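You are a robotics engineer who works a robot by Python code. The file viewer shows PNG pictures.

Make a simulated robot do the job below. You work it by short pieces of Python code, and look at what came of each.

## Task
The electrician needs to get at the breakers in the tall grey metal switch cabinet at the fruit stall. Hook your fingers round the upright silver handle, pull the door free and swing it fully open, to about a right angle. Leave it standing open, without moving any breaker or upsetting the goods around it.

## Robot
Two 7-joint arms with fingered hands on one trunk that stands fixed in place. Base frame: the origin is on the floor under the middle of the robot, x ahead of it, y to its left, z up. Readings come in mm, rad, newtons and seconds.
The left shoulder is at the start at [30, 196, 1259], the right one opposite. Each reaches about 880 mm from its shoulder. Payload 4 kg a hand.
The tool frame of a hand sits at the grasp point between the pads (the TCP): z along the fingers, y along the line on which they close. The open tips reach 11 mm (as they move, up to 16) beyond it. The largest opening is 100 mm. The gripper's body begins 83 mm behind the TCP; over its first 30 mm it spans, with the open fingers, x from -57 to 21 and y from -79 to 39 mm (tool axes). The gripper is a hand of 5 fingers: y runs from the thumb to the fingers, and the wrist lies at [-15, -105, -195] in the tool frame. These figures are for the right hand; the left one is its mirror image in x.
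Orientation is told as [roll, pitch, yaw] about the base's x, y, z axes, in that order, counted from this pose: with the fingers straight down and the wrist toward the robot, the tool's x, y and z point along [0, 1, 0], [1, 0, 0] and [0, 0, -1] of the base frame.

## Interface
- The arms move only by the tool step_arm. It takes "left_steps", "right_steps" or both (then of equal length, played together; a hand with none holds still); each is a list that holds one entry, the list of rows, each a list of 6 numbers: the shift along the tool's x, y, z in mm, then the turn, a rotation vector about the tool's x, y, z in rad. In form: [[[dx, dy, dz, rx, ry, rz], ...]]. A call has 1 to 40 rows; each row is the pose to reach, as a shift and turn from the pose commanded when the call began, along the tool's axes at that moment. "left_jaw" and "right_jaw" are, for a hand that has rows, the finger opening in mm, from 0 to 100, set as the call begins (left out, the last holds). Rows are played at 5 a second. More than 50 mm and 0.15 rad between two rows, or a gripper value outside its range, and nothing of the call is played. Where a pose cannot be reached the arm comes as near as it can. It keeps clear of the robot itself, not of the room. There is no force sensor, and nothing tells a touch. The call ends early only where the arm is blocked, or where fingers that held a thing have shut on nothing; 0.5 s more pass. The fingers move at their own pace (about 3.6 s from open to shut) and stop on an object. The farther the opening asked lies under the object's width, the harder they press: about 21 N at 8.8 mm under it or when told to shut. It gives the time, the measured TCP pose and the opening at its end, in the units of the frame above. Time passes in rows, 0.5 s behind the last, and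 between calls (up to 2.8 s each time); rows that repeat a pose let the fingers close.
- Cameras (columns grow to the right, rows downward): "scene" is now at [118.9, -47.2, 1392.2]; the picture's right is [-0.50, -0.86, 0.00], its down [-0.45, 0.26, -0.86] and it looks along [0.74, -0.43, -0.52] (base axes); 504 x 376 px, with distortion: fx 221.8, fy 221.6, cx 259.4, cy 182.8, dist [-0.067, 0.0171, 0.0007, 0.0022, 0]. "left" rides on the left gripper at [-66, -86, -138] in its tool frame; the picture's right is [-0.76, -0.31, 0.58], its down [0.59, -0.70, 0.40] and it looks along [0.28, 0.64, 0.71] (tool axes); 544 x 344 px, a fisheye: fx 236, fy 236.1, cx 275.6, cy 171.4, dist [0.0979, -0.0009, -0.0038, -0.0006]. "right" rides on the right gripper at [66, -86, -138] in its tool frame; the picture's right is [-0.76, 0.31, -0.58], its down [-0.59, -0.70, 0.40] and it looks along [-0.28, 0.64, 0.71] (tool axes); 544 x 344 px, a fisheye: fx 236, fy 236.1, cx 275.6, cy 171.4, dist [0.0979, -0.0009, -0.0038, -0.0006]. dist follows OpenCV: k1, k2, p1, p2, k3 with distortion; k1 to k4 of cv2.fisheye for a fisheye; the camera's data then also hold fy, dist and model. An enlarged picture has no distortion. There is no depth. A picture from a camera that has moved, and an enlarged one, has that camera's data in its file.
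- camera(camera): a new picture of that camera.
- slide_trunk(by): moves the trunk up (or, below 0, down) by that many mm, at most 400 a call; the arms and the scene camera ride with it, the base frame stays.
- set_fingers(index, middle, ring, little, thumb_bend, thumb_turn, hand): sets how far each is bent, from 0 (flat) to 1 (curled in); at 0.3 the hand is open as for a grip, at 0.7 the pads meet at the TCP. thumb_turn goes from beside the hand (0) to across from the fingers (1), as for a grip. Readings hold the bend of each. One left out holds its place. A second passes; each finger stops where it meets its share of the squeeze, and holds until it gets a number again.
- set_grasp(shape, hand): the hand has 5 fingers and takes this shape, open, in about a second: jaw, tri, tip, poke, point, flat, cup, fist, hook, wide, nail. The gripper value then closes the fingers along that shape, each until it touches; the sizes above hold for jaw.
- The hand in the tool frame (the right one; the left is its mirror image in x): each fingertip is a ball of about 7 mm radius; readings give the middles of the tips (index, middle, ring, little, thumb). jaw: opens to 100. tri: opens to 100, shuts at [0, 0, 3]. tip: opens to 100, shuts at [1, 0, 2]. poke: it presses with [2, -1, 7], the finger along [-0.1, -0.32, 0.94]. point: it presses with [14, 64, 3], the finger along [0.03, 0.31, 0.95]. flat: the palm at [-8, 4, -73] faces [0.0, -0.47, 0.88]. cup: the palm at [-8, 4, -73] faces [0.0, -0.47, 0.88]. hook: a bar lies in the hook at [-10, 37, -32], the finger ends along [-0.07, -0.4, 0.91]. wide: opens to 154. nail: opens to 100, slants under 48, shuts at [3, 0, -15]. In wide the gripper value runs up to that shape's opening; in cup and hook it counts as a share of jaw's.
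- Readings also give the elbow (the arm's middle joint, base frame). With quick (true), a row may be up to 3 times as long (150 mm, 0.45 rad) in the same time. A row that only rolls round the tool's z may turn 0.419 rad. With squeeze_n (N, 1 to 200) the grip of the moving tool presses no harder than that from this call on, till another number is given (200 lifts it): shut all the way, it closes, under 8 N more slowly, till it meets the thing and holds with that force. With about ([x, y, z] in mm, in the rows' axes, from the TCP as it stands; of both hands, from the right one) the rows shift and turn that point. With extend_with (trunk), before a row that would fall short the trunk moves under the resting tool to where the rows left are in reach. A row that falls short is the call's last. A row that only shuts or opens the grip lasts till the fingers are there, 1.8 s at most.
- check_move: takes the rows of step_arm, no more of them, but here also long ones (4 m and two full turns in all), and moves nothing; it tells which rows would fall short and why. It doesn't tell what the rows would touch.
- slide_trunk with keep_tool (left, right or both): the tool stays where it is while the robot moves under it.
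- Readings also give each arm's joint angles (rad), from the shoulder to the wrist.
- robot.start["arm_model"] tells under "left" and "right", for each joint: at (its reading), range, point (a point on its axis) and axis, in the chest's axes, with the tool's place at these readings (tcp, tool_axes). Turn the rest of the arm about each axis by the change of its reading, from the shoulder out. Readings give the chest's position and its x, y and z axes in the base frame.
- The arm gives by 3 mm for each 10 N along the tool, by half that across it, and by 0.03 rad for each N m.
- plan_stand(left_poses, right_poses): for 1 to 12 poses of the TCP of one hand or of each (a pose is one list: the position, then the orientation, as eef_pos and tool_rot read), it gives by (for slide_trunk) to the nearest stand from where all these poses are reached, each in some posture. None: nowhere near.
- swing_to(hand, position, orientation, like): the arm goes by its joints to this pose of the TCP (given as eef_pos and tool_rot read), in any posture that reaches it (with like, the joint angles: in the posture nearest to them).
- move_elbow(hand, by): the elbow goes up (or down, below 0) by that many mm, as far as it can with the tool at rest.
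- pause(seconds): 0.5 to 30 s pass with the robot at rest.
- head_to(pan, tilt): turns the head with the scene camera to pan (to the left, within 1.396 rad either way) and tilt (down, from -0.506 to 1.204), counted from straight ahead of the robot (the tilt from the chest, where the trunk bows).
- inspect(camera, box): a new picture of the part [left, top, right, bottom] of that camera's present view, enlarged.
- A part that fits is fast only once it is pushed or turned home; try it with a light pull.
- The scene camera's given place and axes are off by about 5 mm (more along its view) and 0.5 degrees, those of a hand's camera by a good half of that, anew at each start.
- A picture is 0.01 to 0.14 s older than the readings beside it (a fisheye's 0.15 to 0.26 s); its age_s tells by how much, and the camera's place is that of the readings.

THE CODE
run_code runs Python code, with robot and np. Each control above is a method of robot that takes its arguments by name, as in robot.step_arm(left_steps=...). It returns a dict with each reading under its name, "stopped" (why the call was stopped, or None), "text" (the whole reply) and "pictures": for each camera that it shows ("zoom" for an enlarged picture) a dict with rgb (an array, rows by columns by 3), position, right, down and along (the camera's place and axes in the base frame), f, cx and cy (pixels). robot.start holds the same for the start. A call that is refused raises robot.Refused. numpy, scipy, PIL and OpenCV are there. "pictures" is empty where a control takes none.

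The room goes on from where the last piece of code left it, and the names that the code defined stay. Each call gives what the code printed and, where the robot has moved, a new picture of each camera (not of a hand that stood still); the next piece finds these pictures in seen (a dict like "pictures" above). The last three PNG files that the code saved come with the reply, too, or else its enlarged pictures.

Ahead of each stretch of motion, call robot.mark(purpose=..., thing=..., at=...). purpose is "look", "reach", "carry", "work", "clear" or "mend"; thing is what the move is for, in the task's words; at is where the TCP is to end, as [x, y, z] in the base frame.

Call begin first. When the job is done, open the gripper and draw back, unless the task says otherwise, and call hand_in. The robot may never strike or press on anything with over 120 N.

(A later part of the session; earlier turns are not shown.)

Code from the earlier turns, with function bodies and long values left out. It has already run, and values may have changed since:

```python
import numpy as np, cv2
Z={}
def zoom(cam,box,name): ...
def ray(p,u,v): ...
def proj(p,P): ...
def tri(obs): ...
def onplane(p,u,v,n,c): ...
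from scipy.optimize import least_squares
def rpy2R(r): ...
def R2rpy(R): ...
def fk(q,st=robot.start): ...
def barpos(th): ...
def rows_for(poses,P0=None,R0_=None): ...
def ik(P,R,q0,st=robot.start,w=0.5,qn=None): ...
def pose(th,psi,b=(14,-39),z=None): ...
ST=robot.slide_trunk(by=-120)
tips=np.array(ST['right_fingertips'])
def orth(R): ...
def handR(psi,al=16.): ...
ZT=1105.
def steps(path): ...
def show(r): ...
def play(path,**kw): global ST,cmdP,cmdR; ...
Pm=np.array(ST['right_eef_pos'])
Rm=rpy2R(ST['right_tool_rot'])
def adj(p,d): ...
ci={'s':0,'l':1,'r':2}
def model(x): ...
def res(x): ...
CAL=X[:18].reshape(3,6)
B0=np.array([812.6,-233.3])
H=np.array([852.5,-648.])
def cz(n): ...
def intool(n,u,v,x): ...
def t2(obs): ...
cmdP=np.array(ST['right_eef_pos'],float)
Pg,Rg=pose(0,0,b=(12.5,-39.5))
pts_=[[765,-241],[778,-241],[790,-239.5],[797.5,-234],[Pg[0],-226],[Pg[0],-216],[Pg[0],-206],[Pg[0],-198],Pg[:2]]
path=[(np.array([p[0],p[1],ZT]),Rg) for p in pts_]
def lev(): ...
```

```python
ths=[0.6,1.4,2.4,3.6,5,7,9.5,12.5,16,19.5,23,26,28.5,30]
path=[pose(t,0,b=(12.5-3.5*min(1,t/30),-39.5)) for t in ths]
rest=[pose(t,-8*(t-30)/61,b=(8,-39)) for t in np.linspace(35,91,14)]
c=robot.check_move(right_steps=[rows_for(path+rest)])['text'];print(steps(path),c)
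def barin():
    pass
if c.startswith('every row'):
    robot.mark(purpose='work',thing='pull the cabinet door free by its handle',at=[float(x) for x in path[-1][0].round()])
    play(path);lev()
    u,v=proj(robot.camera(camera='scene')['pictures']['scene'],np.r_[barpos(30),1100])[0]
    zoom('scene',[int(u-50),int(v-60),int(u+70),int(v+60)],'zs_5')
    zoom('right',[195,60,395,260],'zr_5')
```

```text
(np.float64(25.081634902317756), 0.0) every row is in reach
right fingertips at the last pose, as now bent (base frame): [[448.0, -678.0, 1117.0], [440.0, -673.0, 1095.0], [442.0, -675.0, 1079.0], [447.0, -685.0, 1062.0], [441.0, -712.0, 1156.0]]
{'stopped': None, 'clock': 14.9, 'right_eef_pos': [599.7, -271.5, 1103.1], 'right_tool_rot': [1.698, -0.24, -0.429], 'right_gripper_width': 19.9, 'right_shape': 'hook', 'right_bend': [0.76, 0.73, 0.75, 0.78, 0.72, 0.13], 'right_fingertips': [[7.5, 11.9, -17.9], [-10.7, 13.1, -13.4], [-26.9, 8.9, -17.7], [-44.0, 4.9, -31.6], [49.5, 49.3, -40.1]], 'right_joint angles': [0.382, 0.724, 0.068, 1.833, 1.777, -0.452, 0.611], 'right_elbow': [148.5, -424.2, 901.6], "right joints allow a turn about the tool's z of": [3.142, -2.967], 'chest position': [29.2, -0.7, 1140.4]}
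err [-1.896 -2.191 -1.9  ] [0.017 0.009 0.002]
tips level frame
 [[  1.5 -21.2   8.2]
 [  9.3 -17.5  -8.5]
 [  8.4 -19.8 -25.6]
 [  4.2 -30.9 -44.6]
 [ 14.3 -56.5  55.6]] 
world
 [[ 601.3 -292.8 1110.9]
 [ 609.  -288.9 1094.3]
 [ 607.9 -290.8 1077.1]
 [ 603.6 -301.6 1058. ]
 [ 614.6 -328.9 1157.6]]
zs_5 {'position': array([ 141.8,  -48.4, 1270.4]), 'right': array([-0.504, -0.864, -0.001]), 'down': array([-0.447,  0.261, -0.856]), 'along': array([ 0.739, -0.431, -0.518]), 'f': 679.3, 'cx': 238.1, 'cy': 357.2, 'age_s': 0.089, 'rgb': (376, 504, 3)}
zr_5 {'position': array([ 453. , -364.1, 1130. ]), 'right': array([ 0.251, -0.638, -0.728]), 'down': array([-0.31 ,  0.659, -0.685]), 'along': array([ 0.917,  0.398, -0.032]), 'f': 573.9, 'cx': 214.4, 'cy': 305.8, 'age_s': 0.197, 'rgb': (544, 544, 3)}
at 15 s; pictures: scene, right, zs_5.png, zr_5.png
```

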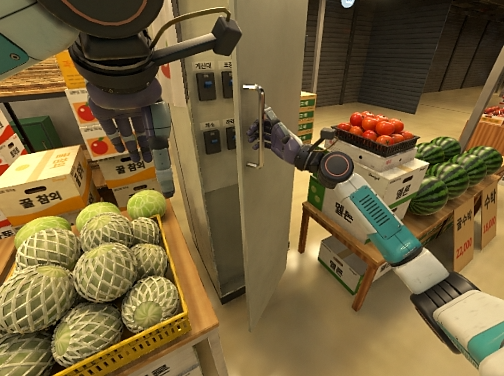

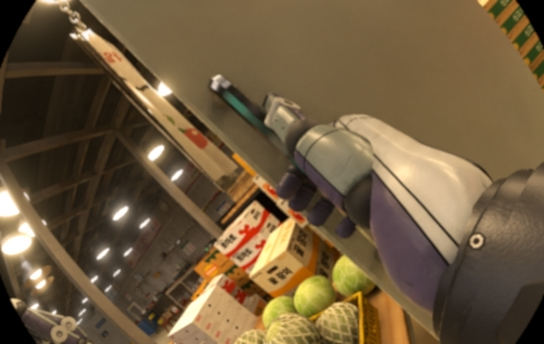

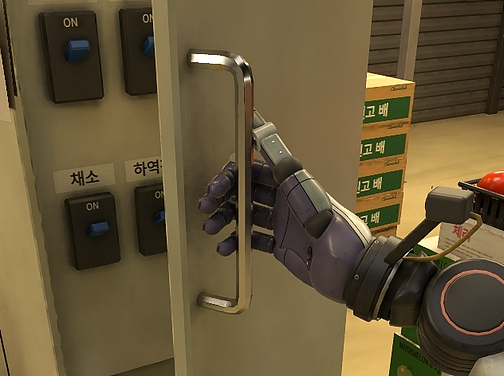

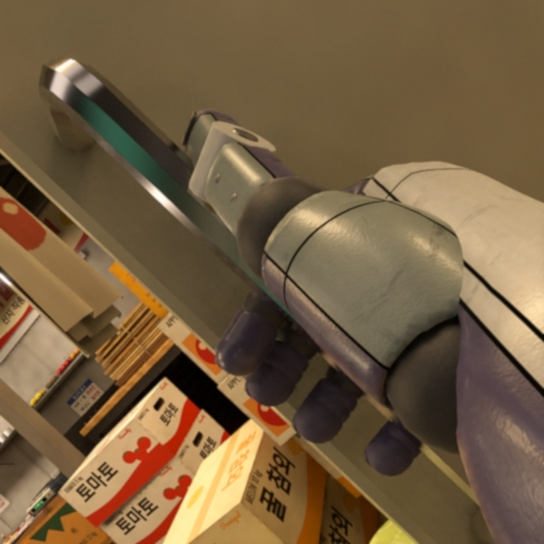

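```python
Pm=np.array(ST['right_eef_pos']);Rm=rpy2R(ST['right_tool_rot'])
def barfit(edges,x0):
    def f(x):
        r=[]
        for n,u,v in edges:
            o,d=ray(cz(n),u,v);d=d[:2]/np.linalg.norm(d[:2]);w=x-o[:2]
            r.append(w[0]*d[1]-w[1]*d[0])
        return r
    s=least_squares(f,x0);return s.x,s.fun
b,e=barfit([('zs_5',245,100),('zs_5',244,280),('zr_5',110,127),('zr_5',160,178)],barpos(30))
print(b,e,'pred',barpos(30),'radius',np.linalg.norm(b-H),np.linalg.norm(B0-H),'in hand',b-Pm[:2])
F0=np.array([856.6,-233.3])
def ang(p,p0): 
    a=np.array(p[:2])-H;c=p0-H;return np.degrees(np.arctan2(c[0]*a[1]-c[1]*a[0],c@a)),np.linalg.norm(a),np.linalg.norm(c)
f,e=tri([(cz('zs_5'),192,59),(cz('zr_5'),76,130)]);print(f,e,ang(f,F0),ang(b,B0))
zoom('scene',[185,50,265,160],'zs_brk0')
```

```text
[ 597.628 -317.506] [-0.392  0.394 -0.331  0.329] pred [ 610.596 -308.809] radius 417.3557651027366 416.6150501362138 in hand [ -2.072 -46.006]
[ 638.3 -295.7 1199.3] [0.2, 0.2] (np.float64(31.86623704362944), np.float64(412.3068396231137), np.float64(414.7202671681238)) (np.float64(32.143100619216604), np.float64(417.3557651027366), np.float64(416.6150501362138))
zs_brk0 {'position': array([ 141.8,  -48.4, 1270.4]), 'right': array([-0.504, -0.864, -0.001]), 'down': array([-0.447,  0.261, -0.856]), 'along': array([ 0.739, -0.431, -0.518]), 'f': 728.4, 'cx': 369.3, 'cy': 451.3, 'age_s': 0.089, 'rgb': (376, 504, 3)}
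at 15 s; pictures: zs_brk0.png
```

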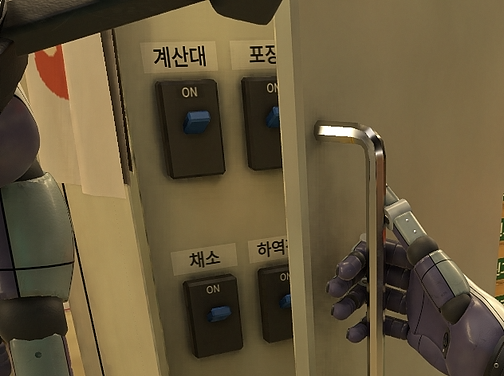

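```python
N=22
s_=np.linspace(0,1,N+1)[1:];s_=0.25*s_+0.75*(3*s_**2-2*s_**3)
b_start=barpos(32)-cmdP[:2];print(b_start)
path=[]
for s in s_:
    t=32+(91-32)*s;k=min(1,s*3)
    path.append(pose(t,-8*s,b=b_start*(1-k)+np.array([-1,-42.])*k))
Pe,Re=path[-1]
rel=[(Pe+[-5,-20,0],handR(-10)),(Pe+[-10,-42,0],handR(-14)),(Pe+[-60,-45,0],handR(-14)),(Pe+[-130,-30,0],handR(-14))]
c=robot.check_move(right_steps=[rows_for(path+rel)])['text'];print(steps(path),Pe,c)
if c.startswith('every row'):
    robot.mark(purpose='work',thing='swing the cabinet door fully open',at=[float(x) for x in Pe.round()])
    play(path);lev()
    u,v=proj(robot.camera(camera='scene')['pictures']['scene'],np.r_[barpos(90),1100])[0]
    zoom('scene',[int(u-60),int(v-65),int(min(503,u+70)),int(v+65)],'zs_6')
    zoom('right',[175,60,395,280],'zr_6')
```

```text
[ -2.69  -48.149]
(np.float64(26.652163555136628), 0.008706976884479634) [ 445.395 -653.679 1105.   ] every row is in reach
right fingertips at the last pose, as now bent (base frame): [[309.0, -703.0, 1112.0], [317.0, -700.0, 1096.0], [316.0, -703.0, 1078.0], [309.0, -712.0, 1060.0], [312.0, -740.0, 1159.0]]
{'stopped': None, 'clock': 19.8, 'right_eef_pos': [444.7, -652.1, 1102.6], 'right_tool_rot': [1.699, -0.243, -0.558], 'right_gripper_width': 19.9, 'right_shape': 'hook', 'right_bend': [0.76, 0.73, 0.75, 0.79, 0.72, 0.14], 'right_fingertips': [[7.2, 12.2, -18.4], [-10.7, 13.1, -13.4], [-26.9, 8.9, -17.7], [-44.0, 4.9, -31.6], [49.8, 46.6, -38.9]], 'right_joint angles': [0.276, 1.012, 0.768, 0.948, 2.276, -1.314, 0.103], 'right_elbow': [99.6, -496.7, 978.8], "right joints allow a turn about the tool's z of": [1.222, -0.698], 'chest position': [29.8, -0.4, 1139.0]}
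err [-0.695  1.579 -2.4  ] [0.018 0.003 0.013]
tips level frame
 [[  1.6 -21.8   8. ]
 [  9.3 -17.5  -8.5]
 [  8.4 -19.8 -25.6]
 [  4.2 -30.9 -44.6]
 [ 12.3 -54.4  55.3]] 
world
 [[ 443.6 -674.  1110.2]
 [ 451.7 -670.5 1093.8]
 [ 450.5 -672.3 1076.6]
 [ 444.9 -682.5 1057.5]
 [ 450.2 -708.5 1156.9]]
zs_6 {'position': array([ 141.9,  -47. , 1270. ]), 'right': array([-0.504, -0.864,  0.001]), 'down': array([-0.447,  0.26 , -0.856]), 'along': array([ 0.739, -0.431, -0.517]), 'f': 604.7, 'cx': -187.8, 'cy': 353.3, 'age_s': 0.081, 'rgb': (376, 504, 3)}
zr_6 {'position': array([ 286.8, -724.7, 1129.8]), 'right': array([ 0.167, -0.667, -0.726]), 'down': array([-0.221,  0.693, -0.687]), 'along': array([ 0.961,  0.275, -0.032]), 'f': 517.5, 'cx': 246.0, 'cy': 275.7, 'age_s': 0.189, 'rgb': (544, 544, 3)}
at 20 s; pictures: scene, right, zs_6.png, zr_6.png
```

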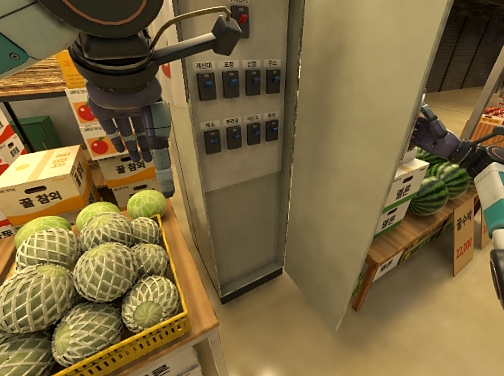

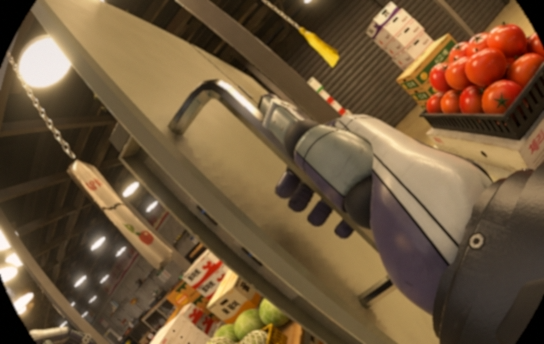

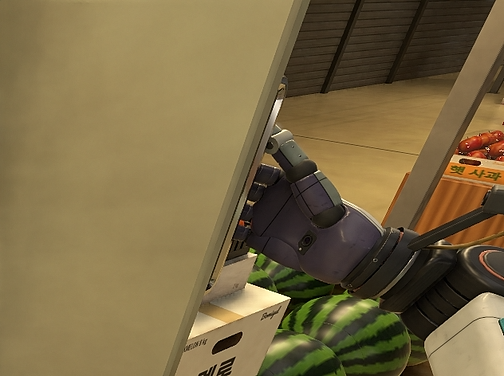

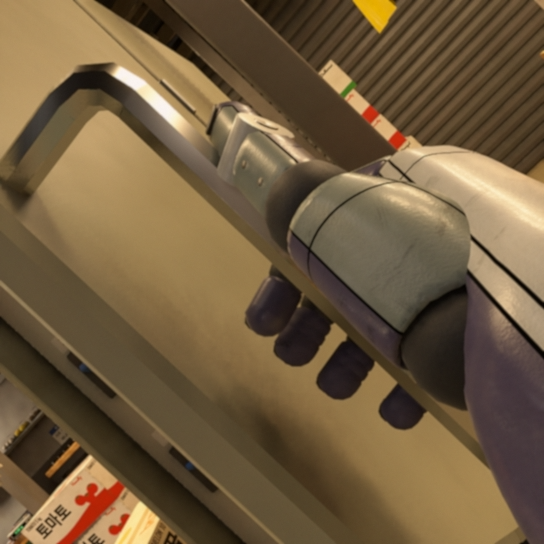

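```python
Pm=np.array(ST['right_eef_pos'])
b,e=barfit([('zs_6',275,110),('zr_6',165,118),('zr_6',205,155)],barpos(90))
print(b,e,ang(b,B0),'in hand',b-Pm[:2])
f=onplane(cz('zr_6'),13,182,[0,0,1],1200);print(f,ang(f,F0))
zoom('scene',[270,240,390,345],'zs_6b')
def rotH(p,th):
    a=np.radians(th);c,s=np.cos(a),np.sin(a);d=np.array(p[:2])-H
    return np.r_[H+np.array([c*d[0]-s*d[1],s*d[0]+c*d[1]]),p[2]]
for th in (85,90,92,95):
    print(th,proj(cz('zs_6b'),[rotH([856.6,-216.3,90],th),rotH([874,-216.3,90],th)]).round().tolist(),proj(cz('zs_6'),[rotH([856.6,-216.3,z],th) for z in (1250,1000)]).round().tolist())
```

```text
[ 436.793 -699.508] [ 0.     0.123 -0.123] (np.float64(91.56739551631811), np.float64(418.88593605875064), np.float64(416.6150501362138)) in hand [ -7.907 -47.408]
[ 441.  -649.5 1200. ] (np.float64(90.77529940414836), np.float64(411.5027338912829), np.float64(414.7202671681238))
zs_6b {'position': array([ 141.9,  -47. , 1270. ]), 'right': array([-0.504, -0.864,  0.001]), 'down': array([-0.447,  0.26 , -0.856]), 'along': array([ 0.739, -0.431, -0.517]), 'f': 742.8, 'cx': 6.0, 'cy': -192.6, 'age_s': 0.081, 'rgb': (376, 504, 3)}
85 [[252.0, 333.0], [242.0, 339.0]] [[267.0, 18.0], [168.0, 314.0]]
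90 [[272.0, 320.0], [263.0, 327.0]] [[296.0, 17.0], [193.0, 306.0]]
92 [[279.0, 314.0], [271.0, 321.0]] [[306.0, 17.0], [202.0, 303.0]]
95 [[289.0, 305.0], [282.0, 312.0]] [[318.0, 16.0], [214.0, 297.0]]
at 20 s; pictures: zs_6b.png
```

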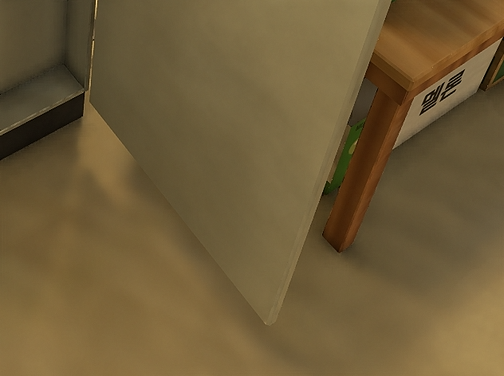

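```python
rel=[(Pe+np.array([dx,dy,0]),handR(ps)) for dx,dy,ps in [(-1,-6,-8.7),(-3,-16,-10),(-6,-28,-12),(-11,-39,-14),(-22,-45,-15),(-42,-47,-16),(-70,-46,-17),(-102,-42,-18),(-132,-35,-19),(-155,-28,-19.7),(-168,-23,-20)]]
c=robot.check_move(right_steps=[rows_for(rel)])['text'];print(steps(rel),c)
for P,R in rel: print((P+tips@R.T)[:,:2].round().tolist(),np.linalg.norm((P+tips@R.T)[:,:2]-b,axis=1).min().round())
if c.startswith('every row'):
    robot.mark(purpose='clear',thing='let go of the silver handle and draw back',at=[float(x) for x in rel[-1][0].round()])
    play([(Pe,Re)],right_jaw=100);lev()
    if ST['stopped'] is None and ST['right_gripper_width']>37:
        play(rel)
```

```text
(np.float64(32.2490309931942), 0.034906585039886674) every row is in reach
right fingertips at the last pose, as now bent (base frame): [[268.0, -696.0, 1112.0], [277.0, -694.0, 1096.0], [275.0, -696.0, 1078.0], [268.0, -705.0, 1060.0], [267.0, -730.0, 1160.0]]
[[471.0, -689.0], [482.0, -686.0], [479.0, -689.0], [469.0, -697.0], [449.0, -716.0]] 20.0
[[469.0, -700.0], [479.0, -697.0], [477.0, -700.0], [466.0, -707.0], [445.0, -726.0]] 28.0
[[465.0, -713.0], [475.0, -710.0], [472.0, -713.0], [461.0, -720.0], [440.0, -738.0]] 31.0
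[[459.0, -724.0], [469.0, -723.0], [466.0, -726.0], [455.0, -732.0], [433.0, -749.0]] 33.0
[[447.0, -731.0], [458.0, -729.0], [455.0, -732.0], [443.0, -738.0], [421.0, -755.0]] 33.0
[[426.0, -733.0], [437.0, -732.0], [434.0, -735.0], [423.0, -741.0], [400.0, -757.0]] 32.0
[[398.0, -733.0], [408.0, -731.0], [406.0, -734.0], [394.0, -740.0], [371.0, -756.0]] 43.0
[[365.0, -729.0], [376.0, -728.0], [373.0, -731.0], [361.0, -736.0], [338.0, -752.0]] 67.0
[[335.0, -722.0], [345.0, -721.0], [342.0, -724.0], [331.0, -729.0], [308.0, -745.0]] 94.0
[[311.0, -716.0], [322.0, -715.0], [319.0, -718.0], [307.0, -723.0], [284.0, -738.0]] 116.0
[[298.0, -711.0], [309.0, -710.0], [306.0, -713.0], [294.0, -718.0], [271.0, -733.0]] 128.0
{'stopped': None, 'clock': 21.6, 'right_eef_pos': [443.2, -653.0, 1102.9], 'right_tool_rot': [1.689, -0.251, -0.569], 'right_gripper_width': 40.2, 'right_shape': 'hook', 'right_bend': [0.48, 0.41, 0.47, 0.58, 0.72, 0.13], 'right_fingertips': [[7.6, 41.1, -9.7], [-11.4, 45.5, -2.4], [-28.8, 38.6, -7.4], [-48.1, 28.7, -23.7], [48.7, 48.3, -39.4]], 'right_joint angles': [0.271, 1.009, 0.777, 0.949, 2.267, -1.309, 0.089], 'right_elbow': [100.0, -498.0, 979.1], "right joints allow a turn about the tool's z of": [1.047, -0.698], 'chest position': [29.6, -0.5, 1139.5]}
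err [-2.195  0.679 -2.1  ] [ 0.005  0.002 -0.   ]
tips level frame
 [[ 30.3 -25.4  16.6]
 [ 42.3 -20.5   0.3]
 [ 39.1 -22.3 -18.8]
 [ 29.4 -33.2 -41.6]
 [ 13.9 -55.5  54.6]] 
world
 [[ 469.7 -682.5 1119.3]
 [ 482.2 -679.2 1103. ]
 [ 478.7 -680.4 1083.9]
 [ 467.6 -689.8 1061.1]
 [ 449.3 -710.2 1157.2]]
{'stopped': None, 'clock': 24.3, 'right_eef_pos': [273.6, -673.4, 1106.0], 'right_tool_rot': [1.685, -0.249, -0.776], 'right_gripper_width': 40.2, 'right_shape': 'hook', 'right_bend': [0.48, 0.41, 0.47, 0.58, 0.72, 0.13], 'right_fingertips': [[7.6, 41.1, -9.7], [-11.4, 45.5, -2.4], [-28.8, 38.6, -7.4], [-48.1, 28.7, -23.7], [49.4, 47.5, -39.6]], 'right_joint angles': [-0.236, 0.796, 1.41, 1.328, 2.213, -1.307, 0.278], 'right_elbow': [-17.5, -466.4, 929.9], "right joints allow a turn about the tool's z of": [1.92, -1.222], 'chest position': [29.0, 0.1, 1139.6]}
err [-3.795  3.279  1.   ] [0.004 0.005 0.001]
at 24 s; pictures: scene, right
```

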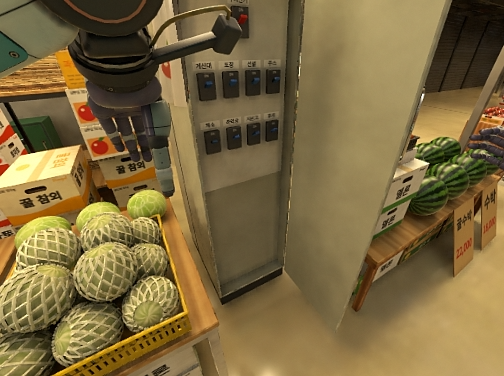

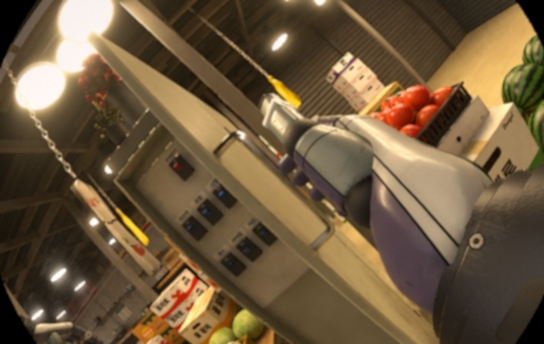

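```python
zoom('scene',[270,240,390,345],'zs_7b')
for th in (88,90,92,94):
    print(th,proj(cz('zs_7b'),[rotH([856.6,-216.3,90],th)]).round().tolist())
zoom('scene',[185,0,300,160],'zs_brk1')
zoom('right',[150,90,370,310],'zr_7')
```

```text
zs_7b {'position': array([ 141. ,  -47.2, 1269.5]), 'right': array([-0.504, -0.864,  0.   ]), 'down': array([-0.446,  0.26 , -0.856]), 'along': array([ 0.74 , -0.431, -0.516]), 'f': 742.8, 'cx': 6.0, 'cy': -192.6, 'age_s': 0.107, 'rgb': (376, 504, 3)}
88 [[264.0, 326.0]]
90 [[272.0, 320.0]]
92 [[279.0, 314.0]]
94 [[286.0, 308.0]]
zs_brk1 {'position': array([ 141. ,  -47.2, 1269.5]), 'right': array([-0.504, -0.864,  0.   ]), 'down': array([-0.446,  0.26 , -0.856]), 'along': array([ 0.74 , -0.431, -0.516]), 'f': 492.5, 'cx': 292.6, 'cy': 427.2, 'age_s': 0.107, 'rgb': (376, 504, 3)}
zr_7 {'position': array([ 102.7, -709.2, 1132.5]), 'right': array([ 0.016, -0.697, -0.717]), 'down': array([-0.065,  0.715, -0.696]), 'along': array([ 0.998,  0.057, -0.034]), 'f': 502.2, 'cx': 315.1, 'cy': 193.8, 'age_s': 0.182, 'rgb': (544, 544, 3)}
at 24 s; pictures: zs_7b.png, zs_brk1.png, zr_7.png
```

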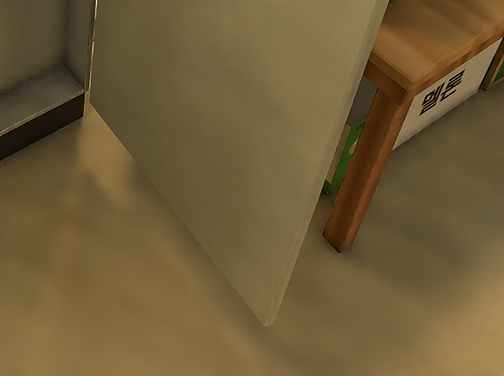

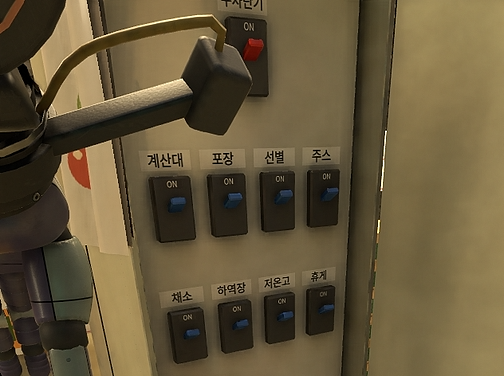

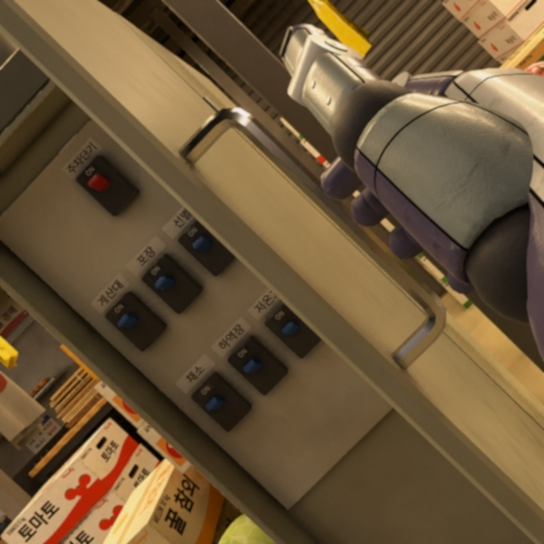

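```python
def angfit(n,u,v,z):
    return least_squares(lambda t:proj(cz(n),rotH([856.6,-233.3,z],t[0]))[0]-[u,v],[90.])
for a in [('zr_7',187,156,1200),('zr_7',400,361,999.3)]:
    s=angfit(*a);print(s.x,s.fun)
```

```text
[90.523] [0.196 0.186]
[90.545] [0.501 0.511]
at 24 s; pictures: none, as the robot has not moved
```

Request:
hand_in()

```text
Handed in.
```

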